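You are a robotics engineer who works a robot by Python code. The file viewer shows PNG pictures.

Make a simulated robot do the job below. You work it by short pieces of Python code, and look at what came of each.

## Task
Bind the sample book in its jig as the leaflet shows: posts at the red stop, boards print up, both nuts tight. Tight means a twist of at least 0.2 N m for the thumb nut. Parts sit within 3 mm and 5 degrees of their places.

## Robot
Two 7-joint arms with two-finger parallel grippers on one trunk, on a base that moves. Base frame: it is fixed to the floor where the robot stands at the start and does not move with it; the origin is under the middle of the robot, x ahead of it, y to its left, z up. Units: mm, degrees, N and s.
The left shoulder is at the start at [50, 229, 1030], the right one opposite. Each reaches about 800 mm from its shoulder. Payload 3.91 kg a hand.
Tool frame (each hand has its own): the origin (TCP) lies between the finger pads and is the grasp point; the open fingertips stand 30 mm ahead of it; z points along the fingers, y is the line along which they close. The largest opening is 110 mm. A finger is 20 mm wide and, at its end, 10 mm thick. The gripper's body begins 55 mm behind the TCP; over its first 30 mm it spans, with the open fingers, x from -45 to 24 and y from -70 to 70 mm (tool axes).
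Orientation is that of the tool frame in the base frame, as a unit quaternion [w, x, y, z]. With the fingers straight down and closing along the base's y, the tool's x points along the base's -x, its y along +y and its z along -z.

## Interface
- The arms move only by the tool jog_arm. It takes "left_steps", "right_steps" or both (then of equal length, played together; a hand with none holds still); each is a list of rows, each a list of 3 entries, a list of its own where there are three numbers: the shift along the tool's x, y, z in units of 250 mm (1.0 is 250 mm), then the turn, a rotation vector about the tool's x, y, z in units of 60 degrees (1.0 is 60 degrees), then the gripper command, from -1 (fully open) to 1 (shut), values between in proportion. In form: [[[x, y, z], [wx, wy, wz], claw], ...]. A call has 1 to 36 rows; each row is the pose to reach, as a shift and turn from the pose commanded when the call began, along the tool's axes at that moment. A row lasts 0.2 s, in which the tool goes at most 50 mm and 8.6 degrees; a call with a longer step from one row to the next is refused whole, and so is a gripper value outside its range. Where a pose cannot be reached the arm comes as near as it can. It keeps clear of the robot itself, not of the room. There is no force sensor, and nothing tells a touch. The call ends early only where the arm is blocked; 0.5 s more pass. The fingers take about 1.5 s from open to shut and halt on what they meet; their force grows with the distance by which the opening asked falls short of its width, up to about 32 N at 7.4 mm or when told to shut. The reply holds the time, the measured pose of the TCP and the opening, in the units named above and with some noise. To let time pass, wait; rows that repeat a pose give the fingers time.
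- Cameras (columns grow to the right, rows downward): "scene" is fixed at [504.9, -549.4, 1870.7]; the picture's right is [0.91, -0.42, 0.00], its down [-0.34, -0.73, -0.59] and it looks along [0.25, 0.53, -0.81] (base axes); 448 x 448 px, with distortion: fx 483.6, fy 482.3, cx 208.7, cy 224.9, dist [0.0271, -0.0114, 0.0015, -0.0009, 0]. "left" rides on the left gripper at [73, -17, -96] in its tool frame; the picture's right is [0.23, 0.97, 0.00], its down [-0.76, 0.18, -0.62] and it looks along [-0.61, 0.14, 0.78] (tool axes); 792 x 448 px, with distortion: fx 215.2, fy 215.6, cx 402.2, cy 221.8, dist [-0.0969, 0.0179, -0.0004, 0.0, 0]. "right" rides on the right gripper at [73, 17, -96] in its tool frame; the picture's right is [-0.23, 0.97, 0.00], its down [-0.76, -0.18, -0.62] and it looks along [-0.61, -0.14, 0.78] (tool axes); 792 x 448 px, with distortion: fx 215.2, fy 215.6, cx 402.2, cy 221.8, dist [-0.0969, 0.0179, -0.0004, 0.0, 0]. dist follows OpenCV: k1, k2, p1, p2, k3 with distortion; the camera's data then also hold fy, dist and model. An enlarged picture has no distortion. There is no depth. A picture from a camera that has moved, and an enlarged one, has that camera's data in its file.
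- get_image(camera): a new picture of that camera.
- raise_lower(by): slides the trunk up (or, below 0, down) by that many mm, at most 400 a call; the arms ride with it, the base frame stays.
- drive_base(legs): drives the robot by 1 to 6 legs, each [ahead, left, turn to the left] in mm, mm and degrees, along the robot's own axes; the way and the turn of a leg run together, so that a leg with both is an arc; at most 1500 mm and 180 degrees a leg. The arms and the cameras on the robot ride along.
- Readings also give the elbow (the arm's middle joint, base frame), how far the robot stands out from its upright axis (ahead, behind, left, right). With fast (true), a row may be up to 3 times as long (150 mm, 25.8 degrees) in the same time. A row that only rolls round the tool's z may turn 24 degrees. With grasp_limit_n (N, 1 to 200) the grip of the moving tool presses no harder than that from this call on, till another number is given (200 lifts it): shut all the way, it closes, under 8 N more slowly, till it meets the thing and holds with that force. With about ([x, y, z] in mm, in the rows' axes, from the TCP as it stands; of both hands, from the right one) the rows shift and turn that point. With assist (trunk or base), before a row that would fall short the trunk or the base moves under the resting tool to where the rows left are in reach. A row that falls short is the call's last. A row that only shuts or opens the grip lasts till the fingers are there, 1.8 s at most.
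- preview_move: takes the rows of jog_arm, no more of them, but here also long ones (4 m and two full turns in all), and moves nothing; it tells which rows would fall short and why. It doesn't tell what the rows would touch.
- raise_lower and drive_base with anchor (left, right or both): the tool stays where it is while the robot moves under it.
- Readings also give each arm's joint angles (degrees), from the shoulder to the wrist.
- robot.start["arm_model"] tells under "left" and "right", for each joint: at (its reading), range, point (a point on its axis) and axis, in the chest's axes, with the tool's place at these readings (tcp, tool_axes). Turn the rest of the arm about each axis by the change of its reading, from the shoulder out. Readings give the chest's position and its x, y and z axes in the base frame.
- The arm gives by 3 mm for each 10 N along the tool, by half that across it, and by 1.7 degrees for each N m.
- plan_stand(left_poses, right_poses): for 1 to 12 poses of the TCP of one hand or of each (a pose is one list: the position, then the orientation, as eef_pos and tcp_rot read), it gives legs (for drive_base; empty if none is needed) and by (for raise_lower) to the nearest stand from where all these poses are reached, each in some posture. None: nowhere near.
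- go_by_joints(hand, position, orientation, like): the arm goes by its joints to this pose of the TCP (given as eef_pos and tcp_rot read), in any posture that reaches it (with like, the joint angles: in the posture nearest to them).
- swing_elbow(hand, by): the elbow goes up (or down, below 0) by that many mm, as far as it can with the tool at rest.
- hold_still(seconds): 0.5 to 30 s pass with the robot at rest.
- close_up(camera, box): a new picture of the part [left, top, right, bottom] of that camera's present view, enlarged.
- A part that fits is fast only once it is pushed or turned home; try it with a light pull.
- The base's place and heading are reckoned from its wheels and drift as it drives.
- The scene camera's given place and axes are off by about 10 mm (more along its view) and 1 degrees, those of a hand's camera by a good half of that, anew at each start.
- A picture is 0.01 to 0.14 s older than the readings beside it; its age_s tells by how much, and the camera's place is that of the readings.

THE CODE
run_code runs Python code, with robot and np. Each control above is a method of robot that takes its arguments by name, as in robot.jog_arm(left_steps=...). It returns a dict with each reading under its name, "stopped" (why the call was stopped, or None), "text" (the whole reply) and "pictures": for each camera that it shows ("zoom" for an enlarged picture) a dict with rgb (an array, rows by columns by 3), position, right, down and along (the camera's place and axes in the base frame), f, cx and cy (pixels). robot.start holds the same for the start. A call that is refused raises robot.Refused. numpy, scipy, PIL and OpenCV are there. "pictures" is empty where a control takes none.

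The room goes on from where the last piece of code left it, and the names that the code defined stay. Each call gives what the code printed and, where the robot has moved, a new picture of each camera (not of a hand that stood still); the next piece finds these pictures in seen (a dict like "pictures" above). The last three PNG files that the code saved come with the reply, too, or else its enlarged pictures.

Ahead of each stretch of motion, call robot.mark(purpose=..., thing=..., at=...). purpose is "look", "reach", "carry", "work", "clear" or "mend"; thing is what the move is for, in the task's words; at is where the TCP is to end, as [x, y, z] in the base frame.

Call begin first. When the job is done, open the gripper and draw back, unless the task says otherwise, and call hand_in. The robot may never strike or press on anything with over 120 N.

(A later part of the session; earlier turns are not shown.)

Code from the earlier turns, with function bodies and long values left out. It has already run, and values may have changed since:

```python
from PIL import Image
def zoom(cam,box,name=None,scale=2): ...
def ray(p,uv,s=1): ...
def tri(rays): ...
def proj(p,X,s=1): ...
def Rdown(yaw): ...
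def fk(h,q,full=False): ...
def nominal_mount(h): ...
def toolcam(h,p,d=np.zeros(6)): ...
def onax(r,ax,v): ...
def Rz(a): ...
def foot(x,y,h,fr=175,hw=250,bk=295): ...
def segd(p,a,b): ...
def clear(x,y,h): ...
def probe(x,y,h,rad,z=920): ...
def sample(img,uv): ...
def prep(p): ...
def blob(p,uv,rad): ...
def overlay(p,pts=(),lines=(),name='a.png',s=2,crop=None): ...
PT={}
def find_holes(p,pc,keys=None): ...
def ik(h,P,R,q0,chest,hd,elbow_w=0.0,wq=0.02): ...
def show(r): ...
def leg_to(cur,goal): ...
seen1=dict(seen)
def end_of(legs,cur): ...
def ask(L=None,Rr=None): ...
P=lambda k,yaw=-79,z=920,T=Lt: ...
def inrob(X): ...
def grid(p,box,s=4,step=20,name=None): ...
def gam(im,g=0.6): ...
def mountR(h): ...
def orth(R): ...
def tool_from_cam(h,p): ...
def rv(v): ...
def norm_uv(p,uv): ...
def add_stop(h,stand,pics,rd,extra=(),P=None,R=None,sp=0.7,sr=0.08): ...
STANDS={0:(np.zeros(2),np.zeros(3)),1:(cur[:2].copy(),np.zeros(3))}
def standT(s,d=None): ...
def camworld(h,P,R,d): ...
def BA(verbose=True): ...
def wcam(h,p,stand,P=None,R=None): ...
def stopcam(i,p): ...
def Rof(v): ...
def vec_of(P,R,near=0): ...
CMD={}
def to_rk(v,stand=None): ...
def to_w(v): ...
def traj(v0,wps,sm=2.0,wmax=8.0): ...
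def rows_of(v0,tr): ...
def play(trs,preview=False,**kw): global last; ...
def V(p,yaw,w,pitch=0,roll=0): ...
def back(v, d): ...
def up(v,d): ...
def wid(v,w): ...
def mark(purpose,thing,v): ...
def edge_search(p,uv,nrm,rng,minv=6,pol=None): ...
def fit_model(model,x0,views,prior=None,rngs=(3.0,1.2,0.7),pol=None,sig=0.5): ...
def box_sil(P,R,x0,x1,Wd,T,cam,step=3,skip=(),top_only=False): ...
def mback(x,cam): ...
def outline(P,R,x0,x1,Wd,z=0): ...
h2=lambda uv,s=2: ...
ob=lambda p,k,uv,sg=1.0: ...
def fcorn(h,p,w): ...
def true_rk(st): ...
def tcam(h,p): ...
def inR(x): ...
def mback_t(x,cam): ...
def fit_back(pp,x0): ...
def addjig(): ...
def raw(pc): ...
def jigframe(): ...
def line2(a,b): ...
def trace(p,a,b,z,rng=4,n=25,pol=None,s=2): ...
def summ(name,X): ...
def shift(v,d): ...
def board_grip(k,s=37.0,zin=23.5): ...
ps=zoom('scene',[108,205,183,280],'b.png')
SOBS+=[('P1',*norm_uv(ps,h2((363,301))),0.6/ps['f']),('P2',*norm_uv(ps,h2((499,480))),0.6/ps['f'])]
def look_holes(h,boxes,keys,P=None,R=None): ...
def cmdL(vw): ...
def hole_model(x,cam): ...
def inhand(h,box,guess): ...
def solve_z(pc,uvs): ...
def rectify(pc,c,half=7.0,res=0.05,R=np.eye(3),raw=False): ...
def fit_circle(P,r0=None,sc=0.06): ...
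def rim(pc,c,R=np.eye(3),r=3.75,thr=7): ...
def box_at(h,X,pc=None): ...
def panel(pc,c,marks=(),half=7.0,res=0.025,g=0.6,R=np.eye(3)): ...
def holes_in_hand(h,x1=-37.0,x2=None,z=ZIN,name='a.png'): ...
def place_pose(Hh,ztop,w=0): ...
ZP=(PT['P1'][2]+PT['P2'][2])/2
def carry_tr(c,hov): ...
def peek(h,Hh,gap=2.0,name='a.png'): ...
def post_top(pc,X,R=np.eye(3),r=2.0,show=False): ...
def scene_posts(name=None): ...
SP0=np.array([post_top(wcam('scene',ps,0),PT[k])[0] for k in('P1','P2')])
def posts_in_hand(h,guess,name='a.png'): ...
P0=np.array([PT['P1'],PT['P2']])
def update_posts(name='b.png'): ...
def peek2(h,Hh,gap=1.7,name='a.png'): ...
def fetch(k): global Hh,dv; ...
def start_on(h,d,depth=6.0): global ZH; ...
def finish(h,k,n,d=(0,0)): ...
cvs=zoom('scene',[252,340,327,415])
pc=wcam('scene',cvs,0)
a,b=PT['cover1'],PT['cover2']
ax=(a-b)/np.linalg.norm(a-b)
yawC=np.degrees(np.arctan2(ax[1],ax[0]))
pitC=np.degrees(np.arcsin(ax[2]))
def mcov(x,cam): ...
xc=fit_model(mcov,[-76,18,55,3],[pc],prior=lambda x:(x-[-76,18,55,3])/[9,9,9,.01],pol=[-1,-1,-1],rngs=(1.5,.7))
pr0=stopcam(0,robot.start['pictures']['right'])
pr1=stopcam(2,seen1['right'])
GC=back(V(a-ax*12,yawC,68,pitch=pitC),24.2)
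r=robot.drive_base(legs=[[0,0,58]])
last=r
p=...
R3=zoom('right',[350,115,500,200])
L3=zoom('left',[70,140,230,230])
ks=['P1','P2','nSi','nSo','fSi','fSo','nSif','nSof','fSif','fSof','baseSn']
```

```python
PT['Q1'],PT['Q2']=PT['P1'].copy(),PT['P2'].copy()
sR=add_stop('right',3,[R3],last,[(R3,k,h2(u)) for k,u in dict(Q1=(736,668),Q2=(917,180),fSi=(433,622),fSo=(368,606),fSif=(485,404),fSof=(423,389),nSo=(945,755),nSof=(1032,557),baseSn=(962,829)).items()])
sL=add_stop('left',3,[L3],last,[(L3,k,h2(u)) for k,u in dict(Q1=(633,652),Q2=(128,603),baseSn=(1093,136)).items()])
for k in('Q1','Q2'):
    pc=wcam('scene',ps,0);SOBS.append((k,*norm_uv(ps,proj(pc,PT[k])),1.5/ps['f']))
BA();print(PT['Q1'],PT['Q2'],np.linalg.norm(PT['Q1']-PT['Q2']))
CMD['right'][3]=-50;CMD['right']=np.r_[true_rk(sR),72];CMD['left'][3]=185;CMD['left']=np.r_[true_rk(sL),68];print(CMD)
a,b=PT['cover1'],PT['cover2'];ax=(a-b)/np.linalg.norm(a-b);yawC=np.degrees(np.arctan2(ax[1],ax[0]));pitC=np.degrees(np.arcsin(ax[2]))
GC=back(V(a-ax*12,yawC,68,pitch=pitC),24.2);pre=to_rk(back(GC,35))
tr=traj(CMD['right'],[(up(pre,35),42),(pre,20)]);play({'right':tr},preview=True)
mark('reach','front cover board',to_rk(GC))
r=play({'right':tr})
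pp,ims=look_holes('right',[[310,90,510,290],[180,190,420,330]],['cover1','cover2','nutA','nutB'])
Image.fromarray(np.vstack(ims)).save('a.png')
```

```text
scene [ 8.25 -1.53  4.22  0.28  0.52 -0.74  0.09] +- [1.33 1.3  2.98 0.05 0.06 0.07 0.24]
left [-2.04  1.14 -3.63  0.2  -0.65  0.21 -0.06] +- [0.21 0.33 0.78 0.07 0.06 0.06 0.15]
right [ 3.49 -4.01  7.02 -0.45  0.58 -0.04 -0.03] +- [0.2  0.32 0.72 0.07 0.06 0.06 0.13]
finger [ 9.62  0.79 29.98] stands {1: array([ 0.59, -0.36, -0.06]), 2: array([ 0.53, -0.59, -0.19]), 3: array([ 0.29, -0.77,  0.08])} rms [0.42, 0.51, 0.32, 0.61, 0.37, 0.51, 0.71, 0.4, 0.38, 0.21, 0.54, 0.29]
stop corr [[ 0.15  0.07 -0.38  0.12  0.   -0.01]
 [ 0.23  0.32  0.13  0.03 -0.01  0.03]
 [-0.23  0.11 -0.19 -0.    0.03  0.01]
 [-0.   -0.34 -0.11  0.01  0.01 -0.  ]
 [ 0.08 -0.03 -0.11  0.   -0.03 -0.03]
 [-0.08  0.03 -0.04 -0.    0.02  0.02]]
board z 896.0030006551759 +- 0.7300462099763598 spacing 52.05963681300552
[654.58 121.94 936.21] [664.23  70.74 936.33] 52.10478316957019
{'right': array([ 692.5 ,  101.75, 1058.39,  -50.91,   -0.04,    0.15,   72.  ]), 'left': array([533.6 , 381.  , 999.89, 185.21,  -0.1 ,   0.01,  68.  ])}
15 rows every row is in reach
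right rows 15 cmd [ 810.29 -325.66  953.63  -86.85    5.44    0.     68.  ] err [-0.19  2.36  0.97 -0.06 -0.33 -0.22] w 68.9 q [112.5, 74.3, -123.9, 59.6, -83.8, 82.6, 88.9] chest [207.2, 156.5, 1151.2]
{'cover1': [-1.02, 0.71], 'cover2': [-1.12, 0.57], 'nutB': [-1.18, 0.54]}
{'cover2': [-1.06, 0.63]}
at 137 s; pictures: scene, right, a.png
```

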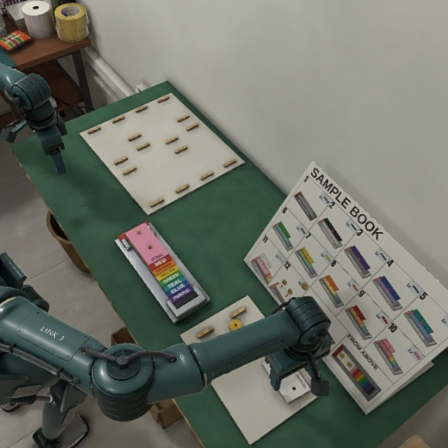

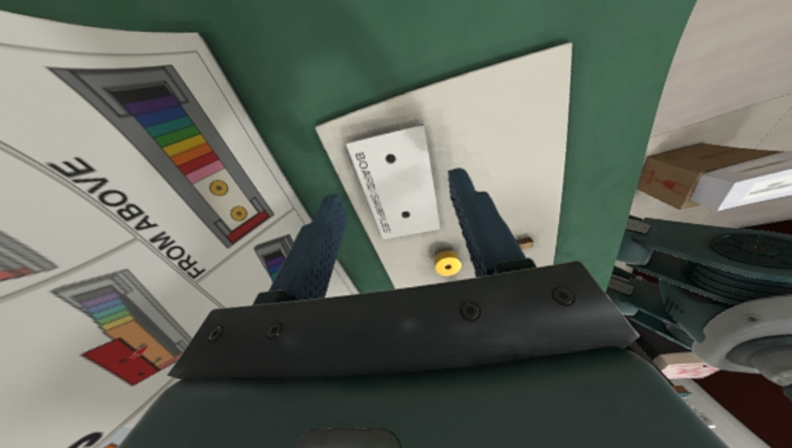

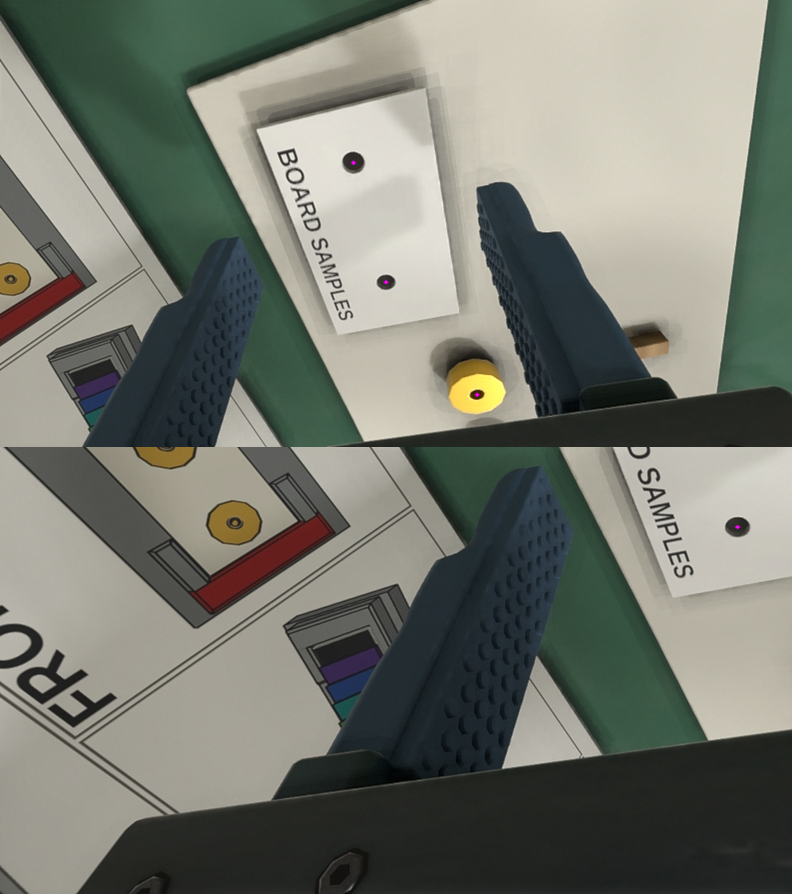

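```python
Hc,_,_=holes_in_hand('right',-41.5,10.5,59.2,name='a.png')
PT['P1'],PT['P2']=P0.copy();update_posts()
Pc,Rc=tool_from_cam('right',pp[0]);print(vec_of(Pc,Rc,-80)-CMD['right'][:6])
e=Hc[1]-Hc[0];d=np.array([Hc[1][0]-12,Hc[:,1].mean(),Hc[:,2].mean()-24.3]);print(d,np.degrees(np.arctan2(e[1],e[0])))
```

```text
holes at z0 [-38.9   -0.25  59.2 ] [12.52 -0.36 59.2 ] r [np.float64(3.86), np.float64(3.87)] e [np.float64(0.025), np.float64(0.032)] | by spacing [-40.28  -0.51  61.05] [11.78 -0.62 61.05]
posts moved [[-0.3, 0.45], [-0.35, 0.3]] [np.float64(0.64), np.float64(0.67)]
[ 0.86  0.74  1.18 -0.1  -0.24 -0.25]
[-0.22 -0.56 36.75] -0.11831167088095779
at 137 s; pictures: a.png, b.png
```

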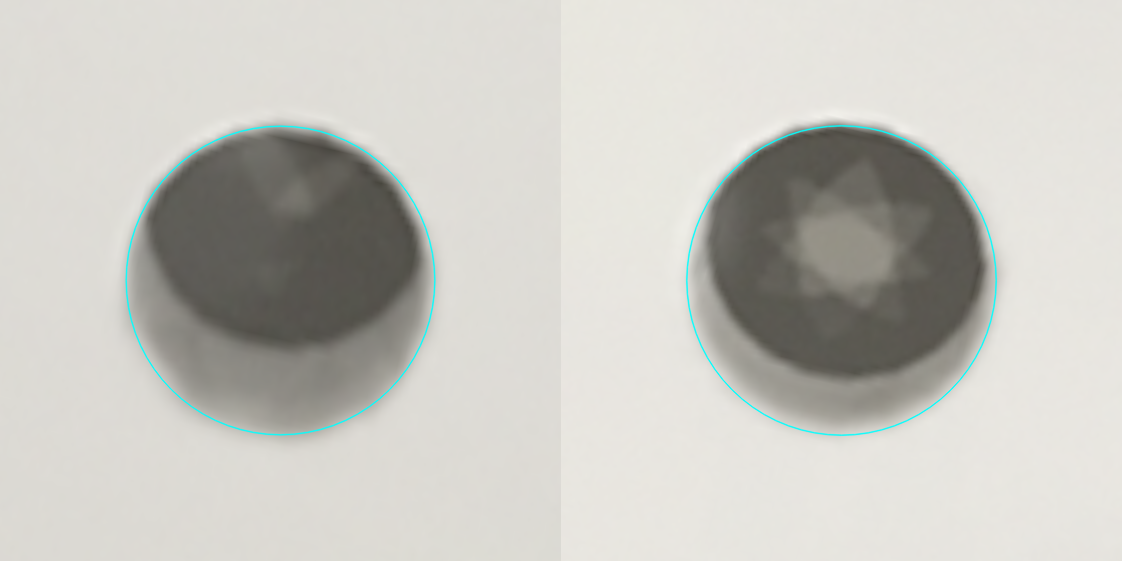

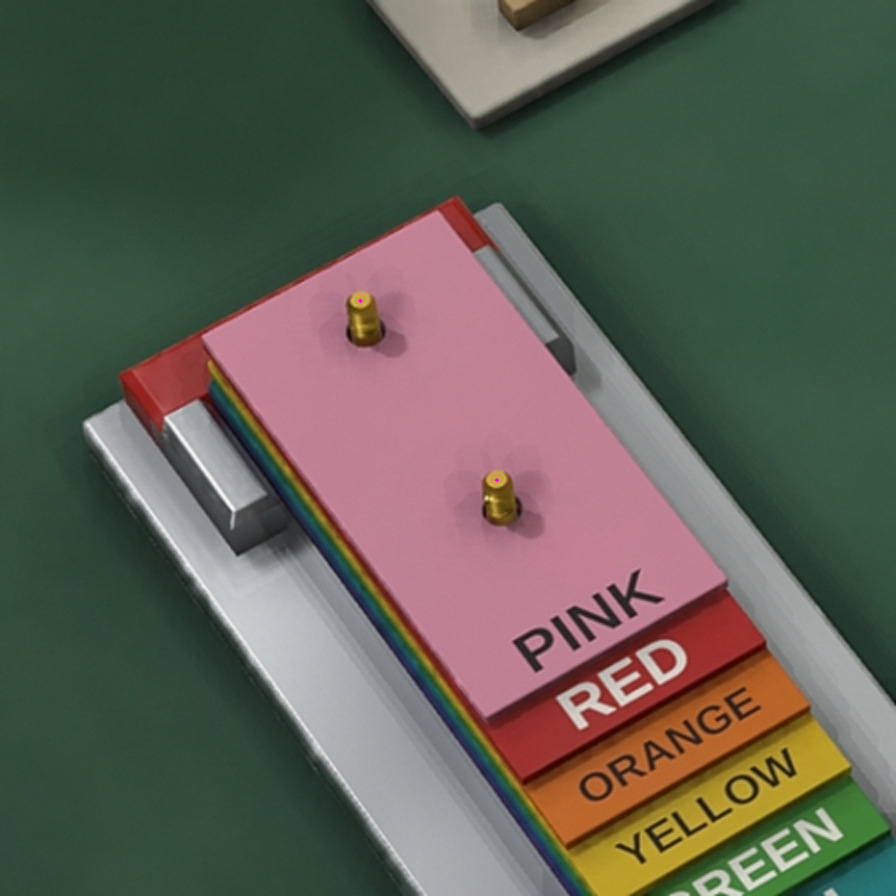

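```python
g=shift(CMD['right'],[-0.2,-0.4,36.0]);g[4]+=0.2
r=play({'right':np.vstack([traj(CMD['right'],[(g,13)]),wid(g,0)])},grasp_limit_n=15)
Hh,_,_=holes_in_hand('right',-40,12,24.3,name='a.png')
p=zoom('right',[310,130,510,280]);overlay(p,name='b.png')
```

```text
right rows 6 cmd [ 810.86 -328.84  917.77  -86.85    5.64    0.      0.  ] err [-0.96  1.64  2.03 -0.08  0.2   0.17] w 54.1 q [107.0, 73.9, -124.4, 58.9, -82.4, 76.9, 88.8] chest [207.2, 156.6, 1151.2]
holes at z0 [-41.29  -0.1   24.3 ] [11.03  0.02 24.3 ] r [np.float64(3.91), np.float64(3.85)] e [np.float64(0.055), np.float64(0.019)] | by spacing [-40.73   0.    23.73] [11.33  0.12 23.73]
at 140 s; pictures: scene, right, a.png, b.png
```

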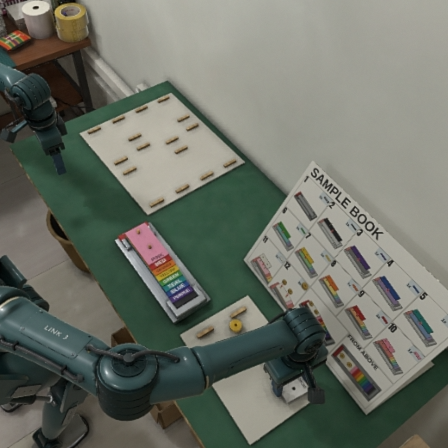

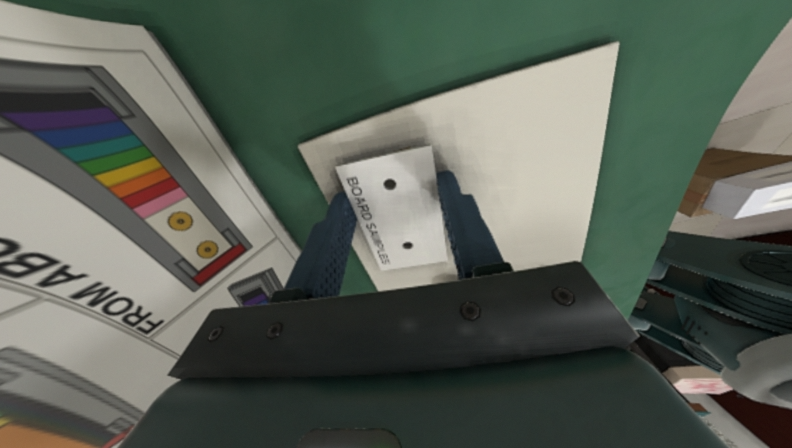

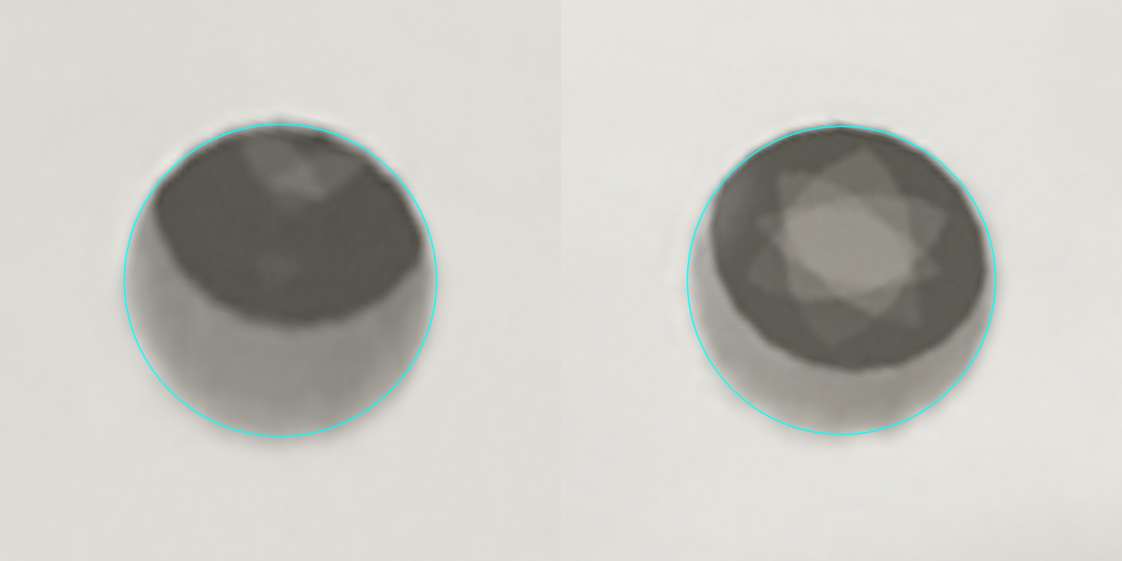

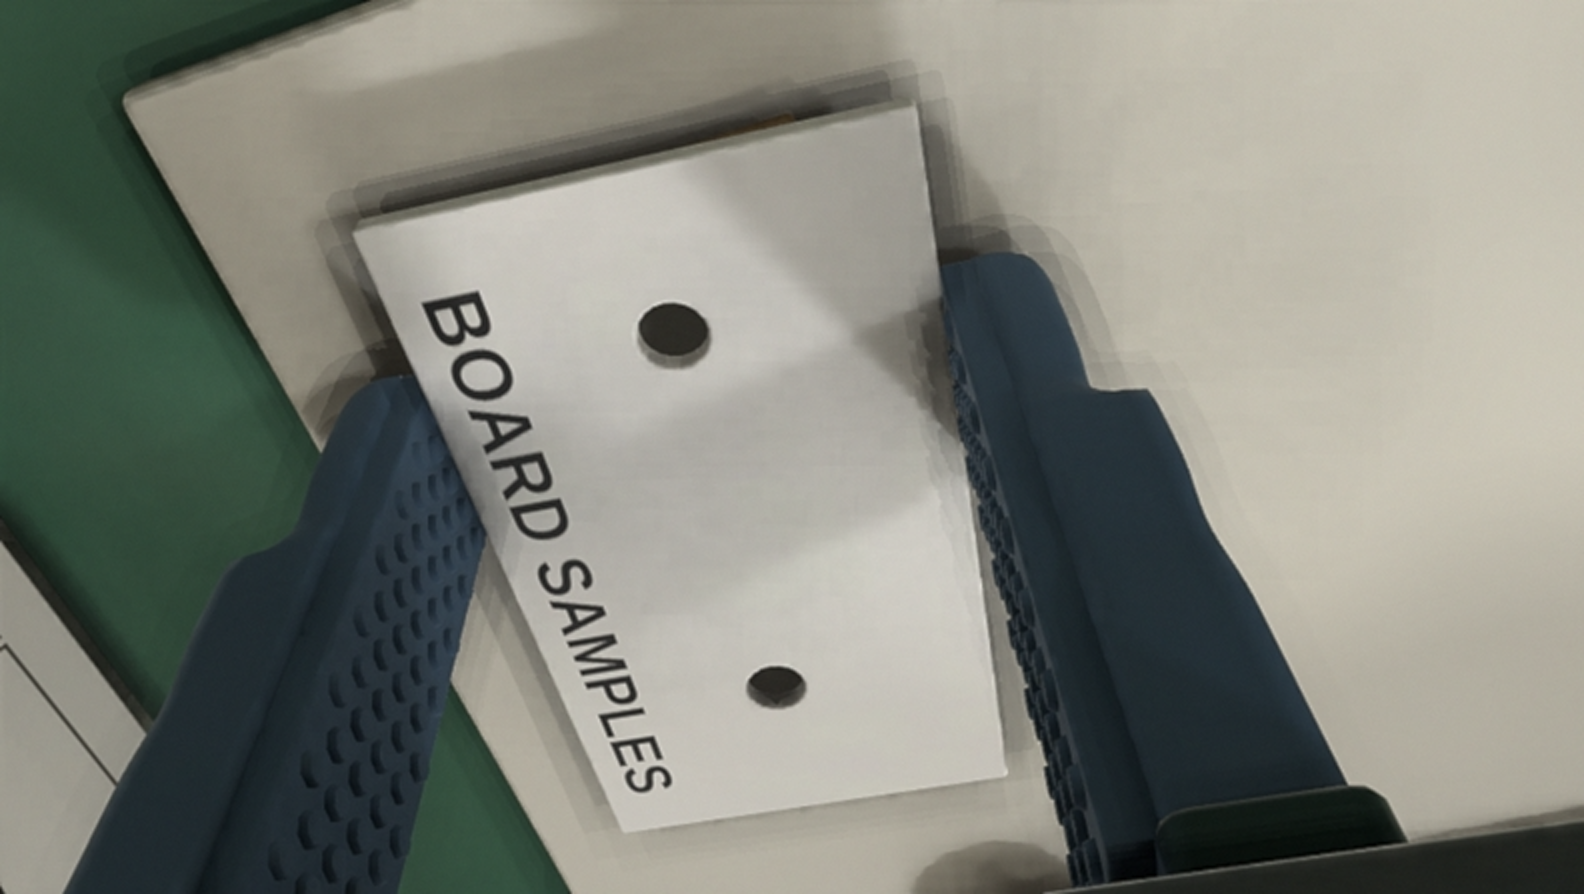

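```python
offR=np.array([0,1.2,0.8,-0.08,0,0,0])
d=PT['P1']-PT['P2'];e=Hh[1]-Hh[0];yaw=np.degrees(np.arctan2(d[1],d[0]))+np.degrees(np.arctan2(e[1],e[0]))
m=(PT['P1']+PT['P2'])/2;m[2]=ZP+5
hov=to_rk(V(m-Rdown(yaw)@Hh.mean(0),yaw,0))-offR;print(hov)
c=CMD['right'];l1=up(c,24);A=up(hov,16);A[3]-=2;mid=c+0.28*(A-c);mid[2]=A[2]+6;mid[4]=0
tr=traj(c,[(l1,14),(mid,36),(A,42),(hov,8)],wmax=8.2);play({'right':tr},preview=True)
mark('carry','front cover board onto the posts',up(hov,-8))
r=play({'right':tr})
Hh,dv=peek2('right',Hh)
p=zoom('left',[60,150,220,240]);overlay(dict(p,rgb=gam(p['rgb'],.8)),name='b.png')
```

```text
[656.11 109.56 964.36 100.58   0.     0.     0.  ]
29 rows every row is in reach
right rows 29 cmd [656.11 109.56 964.36 100.58   0.     0.     0.  ] err [-0.91  1.74  0.64 -0.03  0.01  0.16] w 54.1 q [108.4, 46.7, -111.7, 114.6, -81.7, 77.5, -17.5] chest [207.2, 155.7, 1150.9]
holes at z0 [-40.67  -0.08  23.73] [11.46 -0.02 23.73] r [np.float64(3.84), np.float64(3.82)] e [np.float64(0.027), np.float64(0.021)] | by spacing [-40.53  -0.05  23.59] [11.53  0.01 23.59]
post-hole [-0.85  0.6 ] 0.21
post-hole [-0.15  0.1 ] 0.29
at 146 s; pictures: scene, right, a.png, b.png
```

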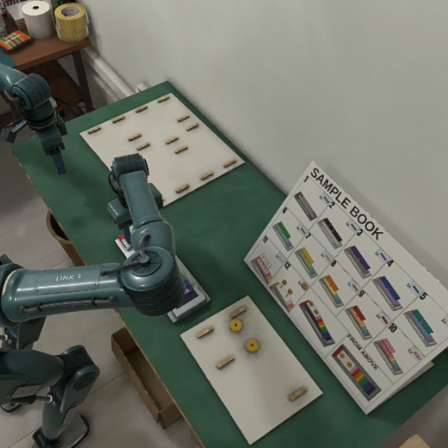

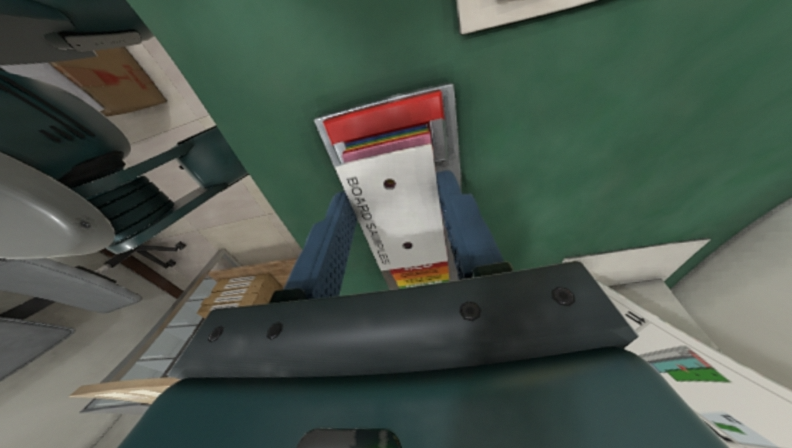

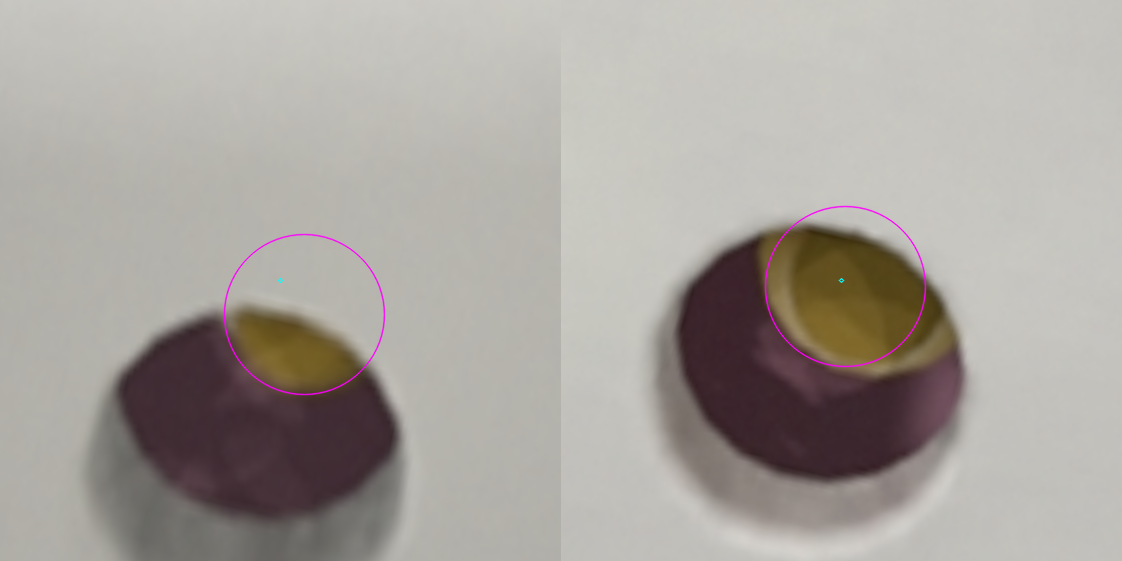

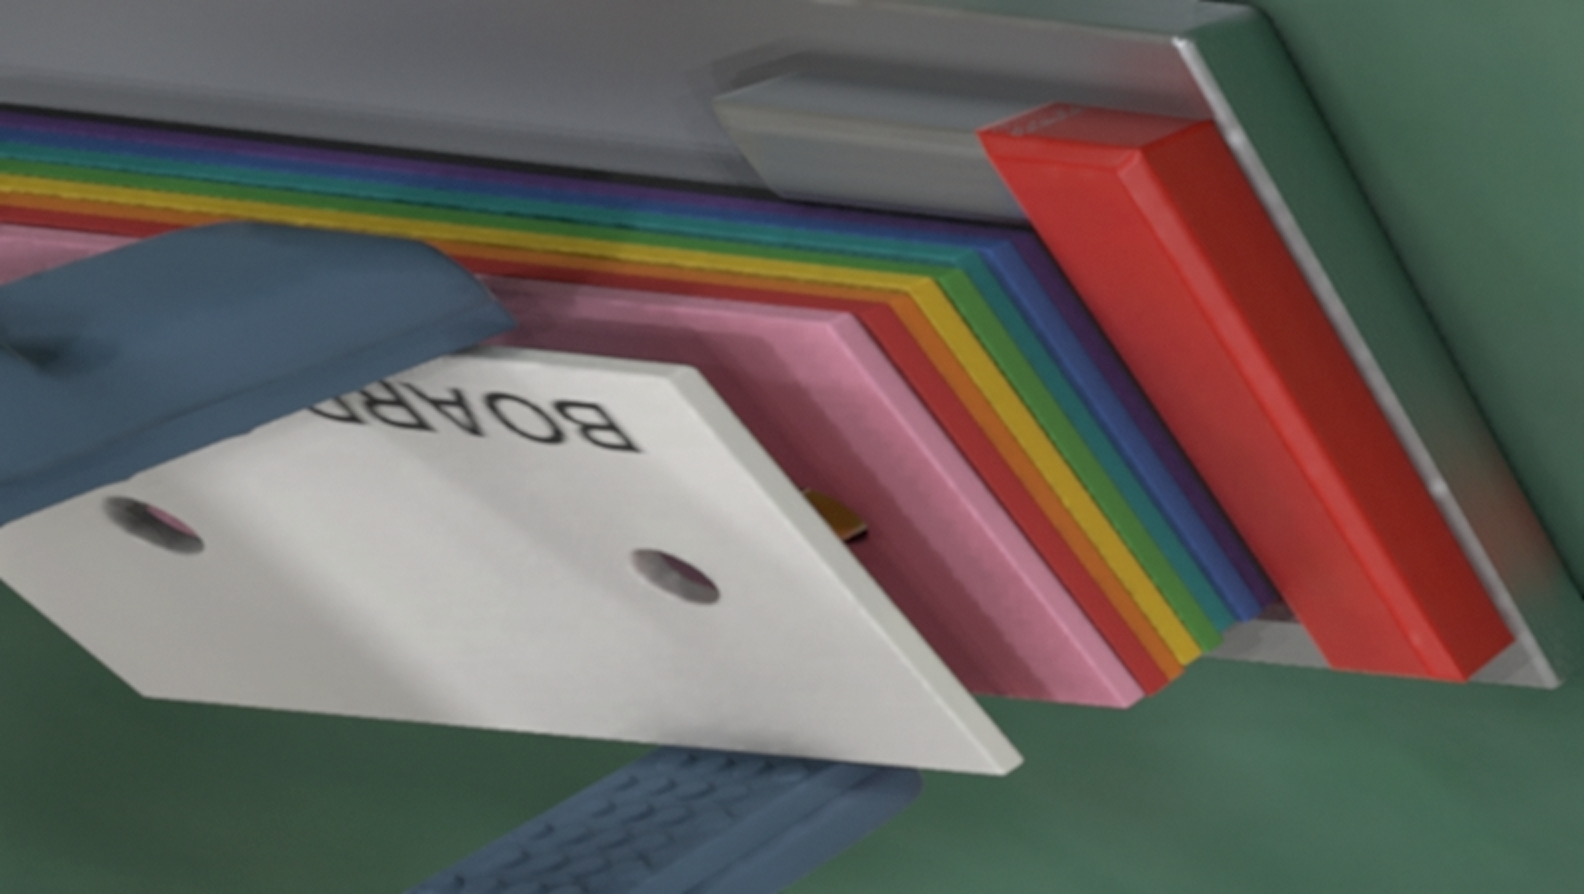

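```python
ok=start_on('right',[0.1,0.5],7.5);print(ok)
p=zoom('left',[60,150,220,240]);overlay(dict(p,rgb=gam(p['rgb'],.8)),name='b.png')
# nuts: centre, flats and size from the scene camera
def poly_model(x,cam,N=12):
    a=np.radians(x[3]+np.arange(N)*30);n=np.stack([np.cos(a),np.sin(a),0*a],1);t=np.stack([-np.sin(a),np.cos(a),0*a],1)
    s=np.linspace(-2.3,2.3,5);X=(n[:,None]*x[4]+t[:,None]*s[None,:,None]).reshape(-1,3)+x[:3];n=np.repeat(n,5,0);t=np.repeat(t,5,0)
    return X,X+0.1*n,X+0.1*t
def nut_angle(pc,c,R=np.eye(3),rr=(11.0,15.0)):
    "radial edge of the nut's top; returns the outline's 12-fold phase (deg, normal of a flat) and radius"
    a=np.radians(np.arange(0,360,1.5));d=np.stack([np.cos(a),np.sin(a),0*a],1)@R.T;img=prep(pc);best=[]
    for ph in np.arange(0,30,0.5):
        k=1/np.cos(np.radians((np.degrees(a)-ph+15)%30-15))
        for r in np.arange(rr[0],rr[1],0.1):
            f=lambda q:sample(img,proj(pc,c+d*(q*k)[:,None]))
            best.append((np.tanh(np.linalg.norm(f(r-0.15)-f(r+0.15),axis=1)/25).mean(),ph,r))
    return max(best)
pn=zoom('scene',[208,300,283,375]);pc=wcam('scene',pn,0);ims=[];NA={}
for k in('nutA','nutB'):
    s,ph,r_=nut_angle(pc,PT[k]);NA[k]=ph;print(k,PT[k],s,ph,r_)
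    ims.append(proj(pc,PT[k]+r_/np.cos(np.radians(15))*np.array([[np.cos(t),np.sin(t),0] for t in np.radians(ph+15+30*np.arange(13))])))
overlay(pn,[],ims,name='a.png')
```

```text
right rows 6 cmd [656.59 109.75 956.86 100.58   0.     0.     0.  ] err [-0.09  0.45  1.24 -0.03  0.01  0.16] w 54.1 q [107.6, 46.6, -112.0, 114.3, -82.4, 76.9, -17.4] chest [207.2, 155.7, 1150.9]
post [-1.7  -1.75 -3.5 ] 0.2
post [ 2.   1.5 -3.5] 0.31
False
nutA [ 766.32 -175.12  899.25] 0.6636977915395631 25.0 12.599999999999994
nutB [ 776.92 -230.06  899.41] 0.618473046736355 12.5 12.599999999999994
at 148 s; pictures: scene, right, c.png, b.png, a.png
```

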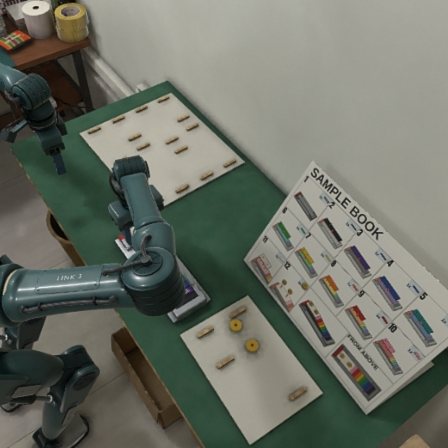

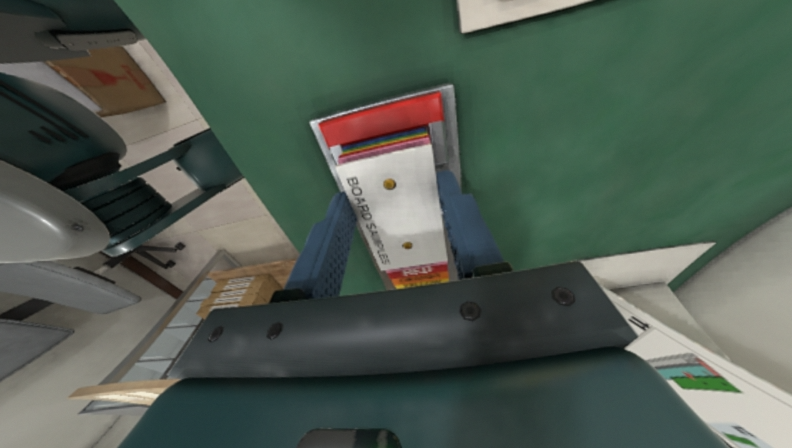

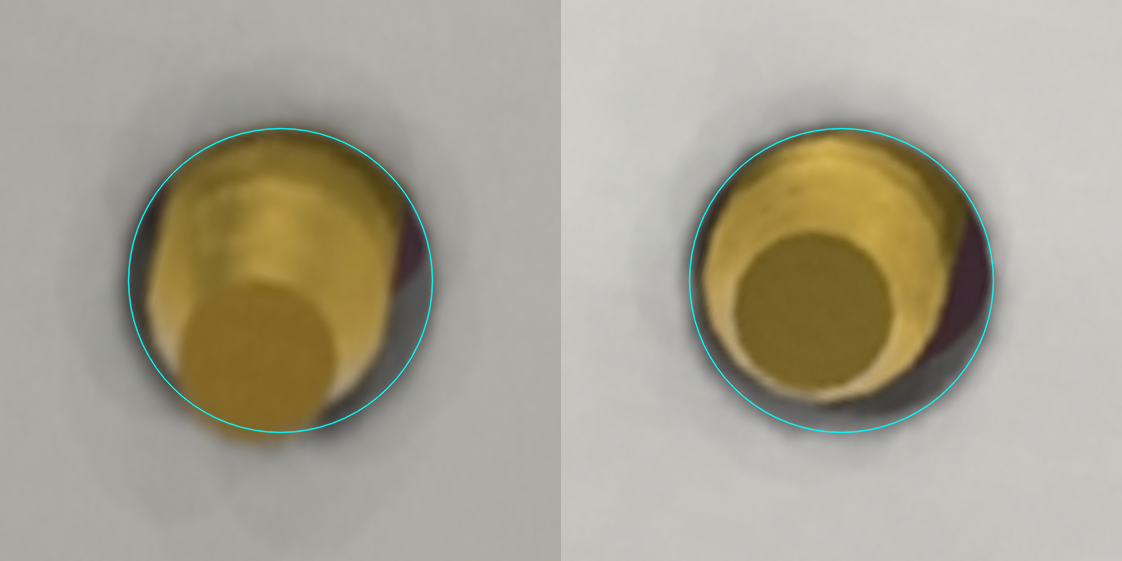

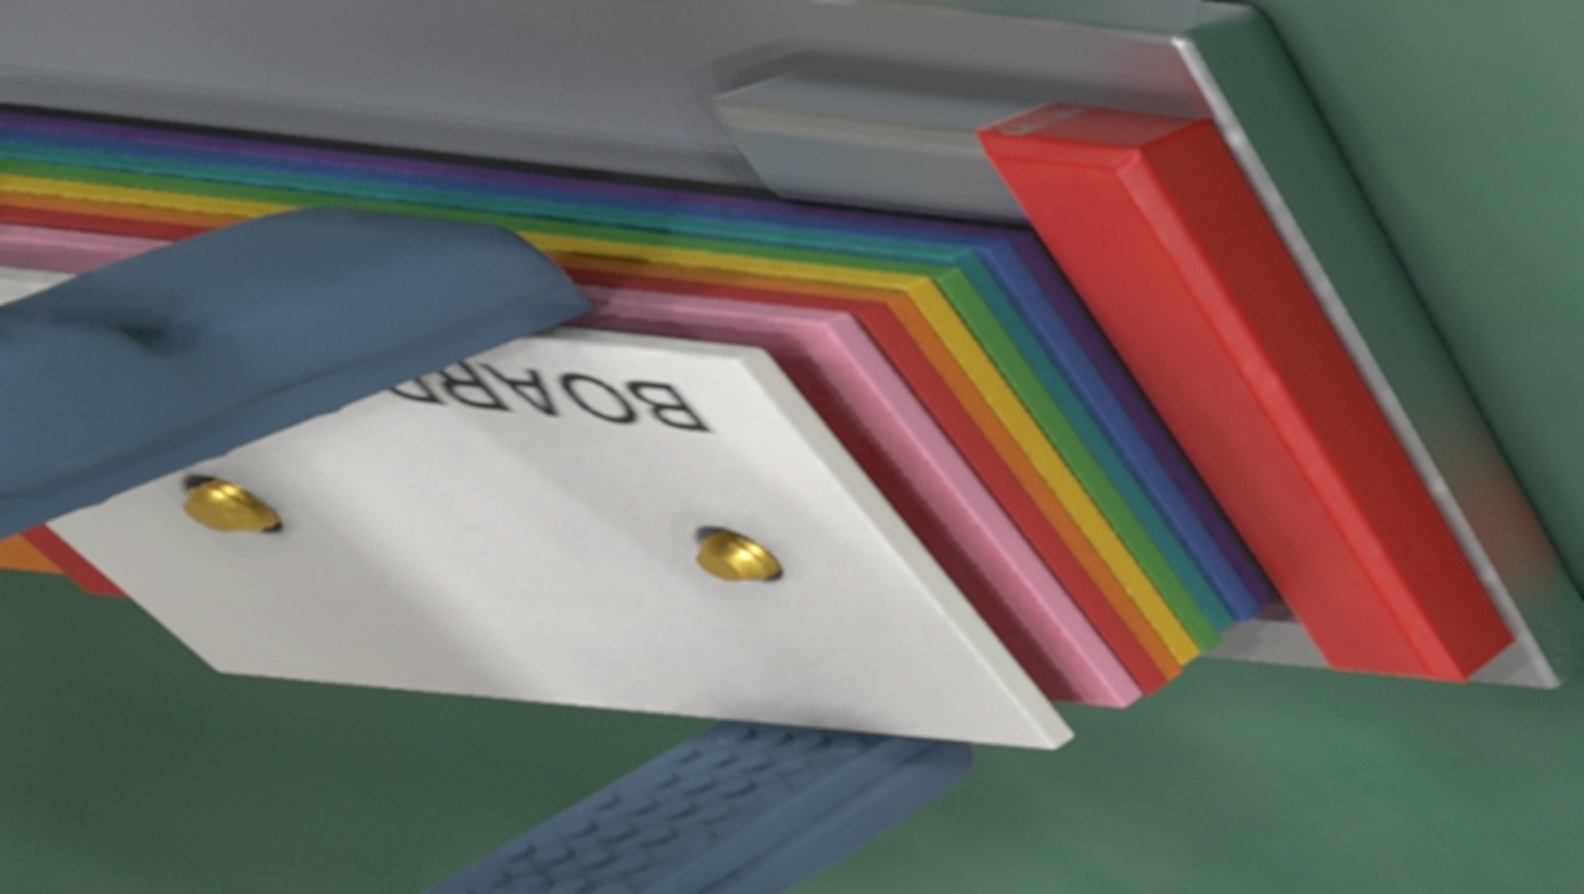

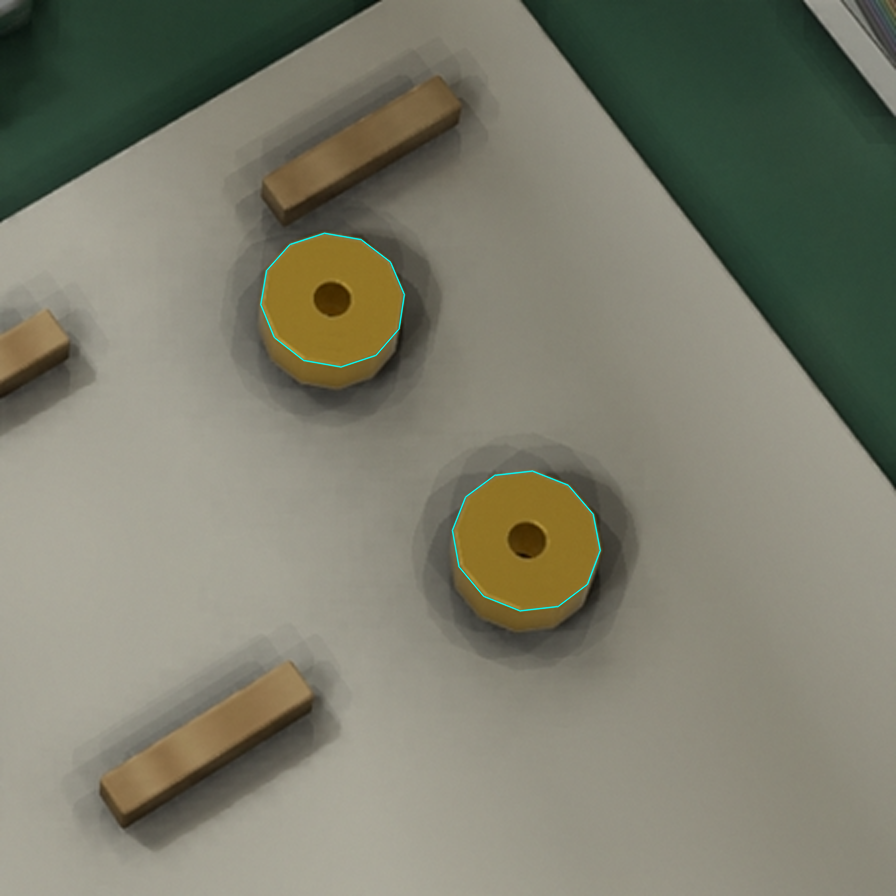

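```python
offR=np.array([-0.3,1.2,1.0,-0.05,0,0.1,0])
c=CMD['right'];o=wid(c,68);mark('clear','front cover board',up(o,30));play({'right':o[None]})
ZN=19.0 # nut top, along the tool's z
GA=to_rk(V(PT['nutA']+[0,0,ZN],90+NA['nutA'],40))-offR;mark('reach','first thumb nut',GA)
mid=o+0.3*(GA-o);mid[2]=990;mid[6]=60
tr=traj(o,[(up(o,22),16),(mid,40),(up(GA,30),42),(GA,12)]);tr=np.vstack([tr,wid(GA,0)])
r=play({'right':tr},grasp_limit_n=20)
pcn=tcam('right',zoom('right',box_at('right',[0,0,ZN])));c0,r0_,e,_=rim(pcn,[0,0,ZN],r=3.3);print(c0,r0_,e,nut_angle(pcn,c0))
Image.fromarray(panel(pcn,c0,[(c0,r0_,(0,255,255)),(c0,12.6,(0,255,255))],half=22,res=0.05,g=0.8)).save('a.png')
pcv=zoom('scene',[108,205,183,280],'b.png');p=zoom('left',[60,150,220,240]);overlay(dict(p,rgb=gam(p['rgb'],.8)),name='c.png');Lcov=p
```

```text
right rows 1 cmd [656.59 109.75 956.86 100.58   0.     0.    68.  ] err [-0.29 -0.05  0.84 -0.03  0.01  0.16] w 68.1 q [107.6, 46.7, -112.0, 114.4, -82.5, 76.9, -17.4] chest [207.3, 155.7, 1150.9]
right rows 15 cmd [ 765.9  -176.29  917.25  114.97    0.     -0.1     0.  ] err [-0.7   2.79  1.55  0.19 -0.16  0.14] w 24.8 q [107.9, 77.8, -118.8, 90.4, -86.3, 78.8, -85.3] chest [205.8, 156.5, 1149.3]
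[ 0.8  -0.02 19.  ] 3.3660642285909272 0.04985904839676003 (np.float64(0.7340996742449595), np.float64(0.0), np.float64(12.499999999999995))
at 152 s; pictures: scene, right, a.png, b.png, c.png
```

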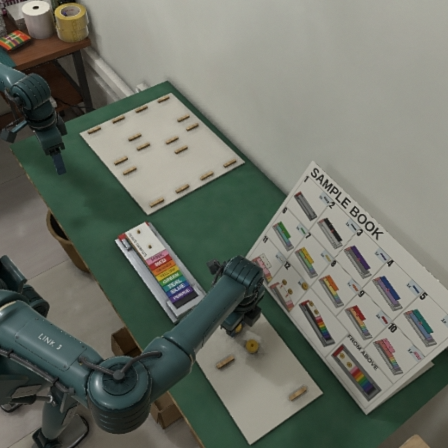

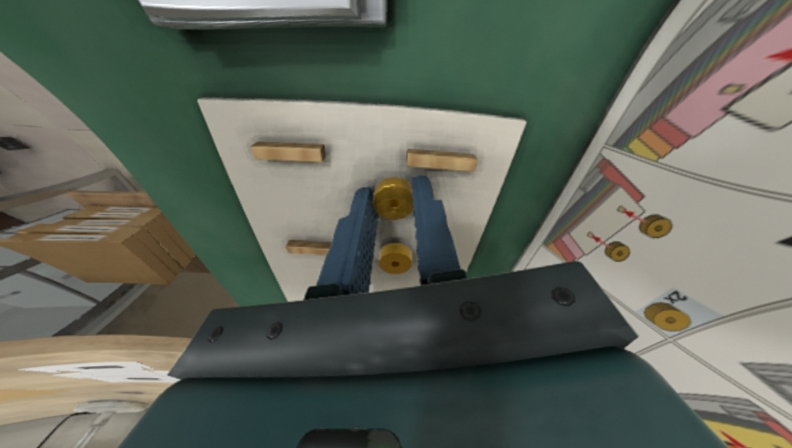

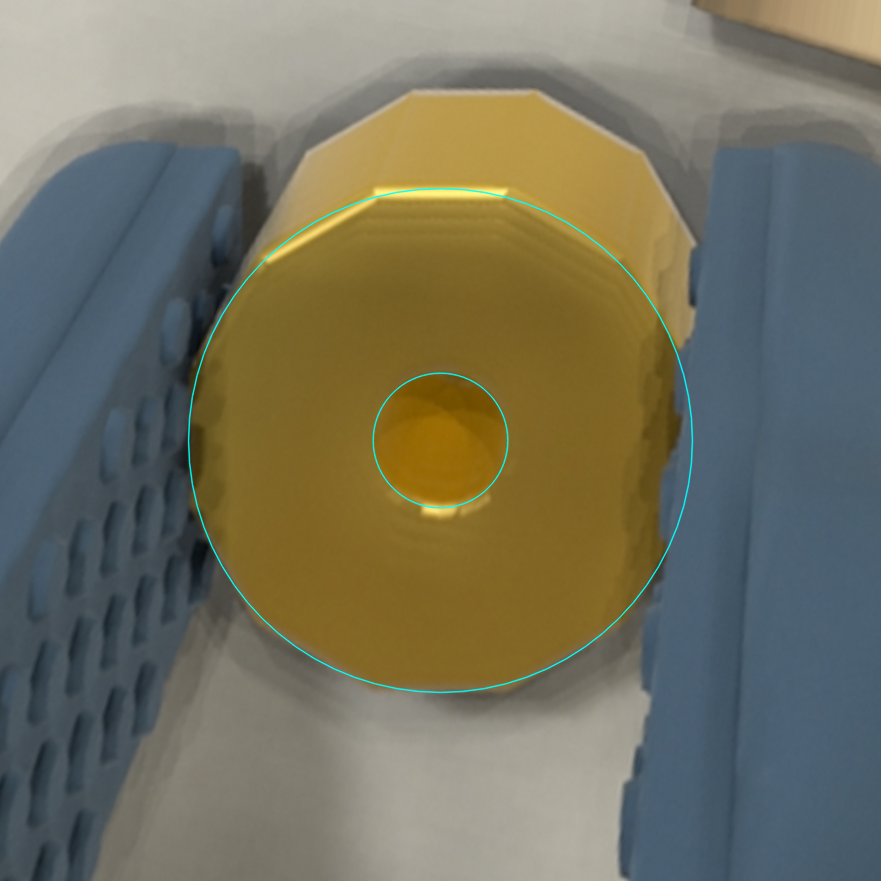

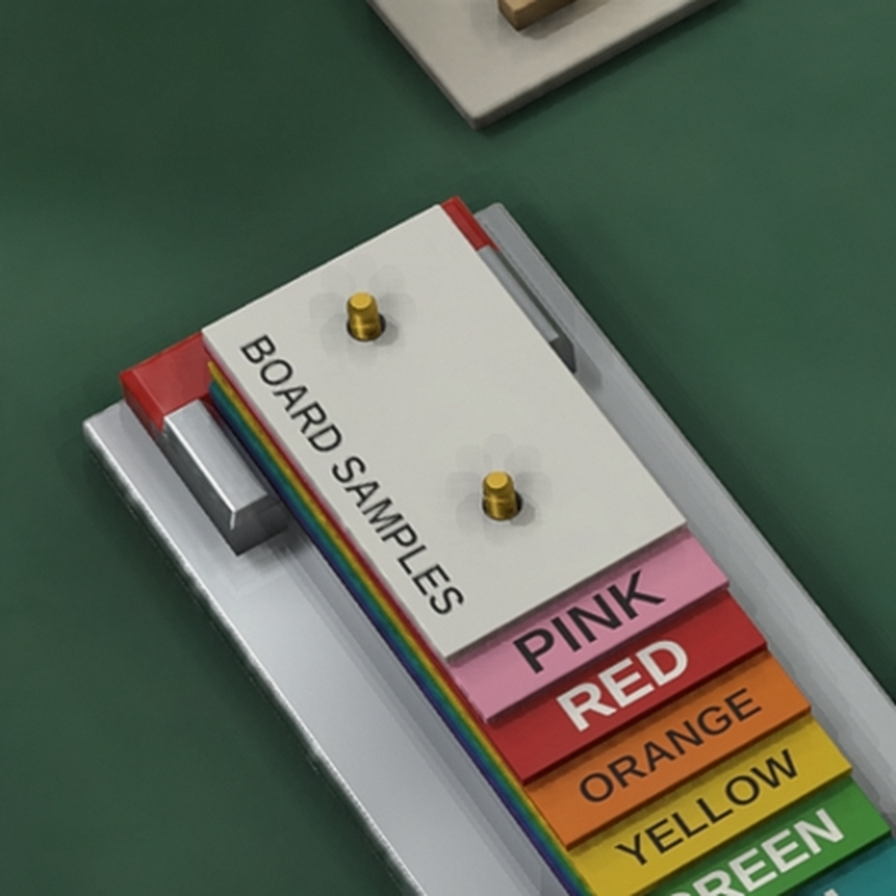

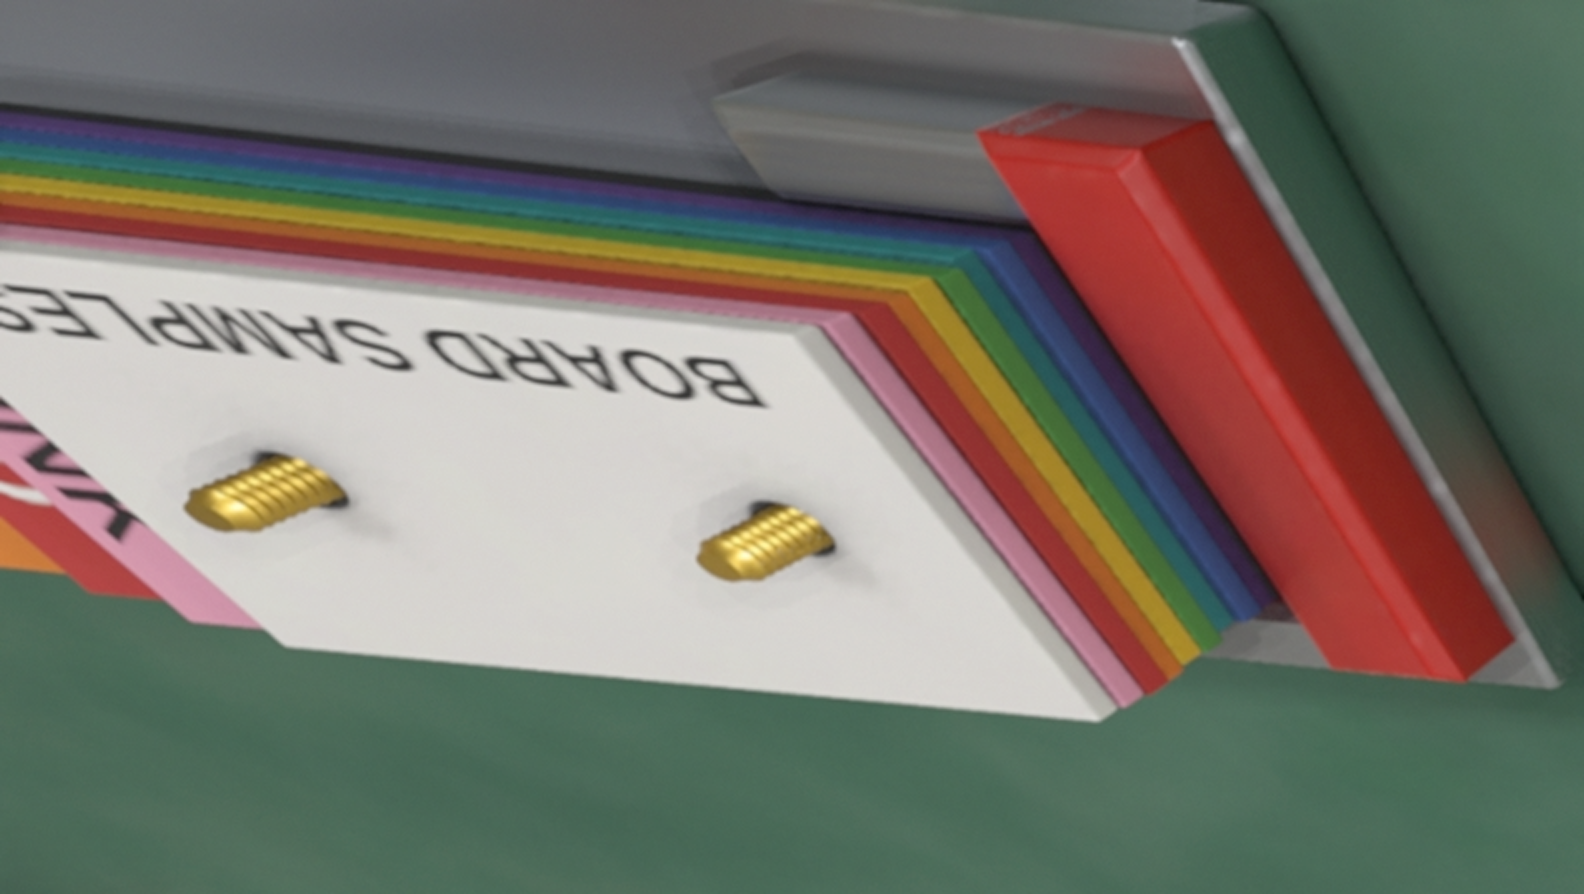

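```python
pc=wcam('scene',pcv,0)
def top2(pc,X,r=2.0):
    a=np.linspace(0,2*np.pi,48,endpoint=False);d=np.stack([np.cos(a),np.sin(a),0*a],1);img=prep(pc);g=np.arange(-1.2,1.21,0.05);O=np.stack(np.meshgrid(g,g,[0.]),-1).reshape(-1,3)+X
    f=lambda rr:sample(img,proj(pc,(O[:,None]+d*rr).reshape(-1,3))).reshape(len(O),-1,3)
    i1,i2,o=f(r-0.25),f(r-0.9),f(r+0.3);s=np.tanh(np.linalg.norm(i1-o,axis=2)/40).mean(1)-np.linalg.norm(i1-i2.mean(1,keepdims=True),axis=2).mean(1)/40;return O[s.argmax()],s.max()
Qs=np.array([top2(pc,PT[k])[0] for k in('P1','P2')]);print(Qs,np.linalg.norm(Qs[0]-Qs[1]),Qs-SP0)
ZC=929.5
def mcover(x,cam): return box_sil(x[:3],Rof(np.r_[x[:3],x[3],0,0]),-75.96,17.92,55.05,3,cam,top_only=True)
x0=np.r_[Qs[0][:2],ZC,100.6]
xcov=fit_model(mcover,x0,[pc],prior=lambda x:(x-x0)/[5,5,.02,5],pol=[-1,-1,-1],rngs=(1.2,.5));print(xcov)
COV=outline(xcov[:3],Rof(np.r_[xcov,0,0]),-75.96,17.92,55.05);overlay(pcv,proj(pc,Qs),[proj(pc,COV)],name='b.png')
nut=np.array([0.55,-0.1,19.5])
def nut_pose(post,yaw,ztop,w=0): return V(np.r_[post[:2],ztop]-Rdown(yaw)@nut,yaw,w)
offR=np.array([-0.4,1.2,1.0,0,0,0,0])
hov=to_rk(nut_pose(Qs[0],244,936.4+2+14))-offR;print(hov)
c=CMD['right'];A=up(hov,12);A[3]-=3;mid=c+0.3*(A-c);mid[2]=A[2]
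tr=traj(c,[(up(c,22),14),(mid,36),(A,42),(hov,8)],wmax=8.2);play({'right':tr},preview=True)
```

```text
[[654.48 121.99 936.4 ]
 [663.95  70.75 936.45]] 52.109348258594416 [[-0.15  0.6   0.  ]
 [-0.3   0.5   0.  ]]
[654.21 120.52 929.5  100.63]
[654.71 121.51 970.9  243.92   0.     0.     0.  ]
21 rows every row is in reach
at 152 s; pictures: scene, b.png
```

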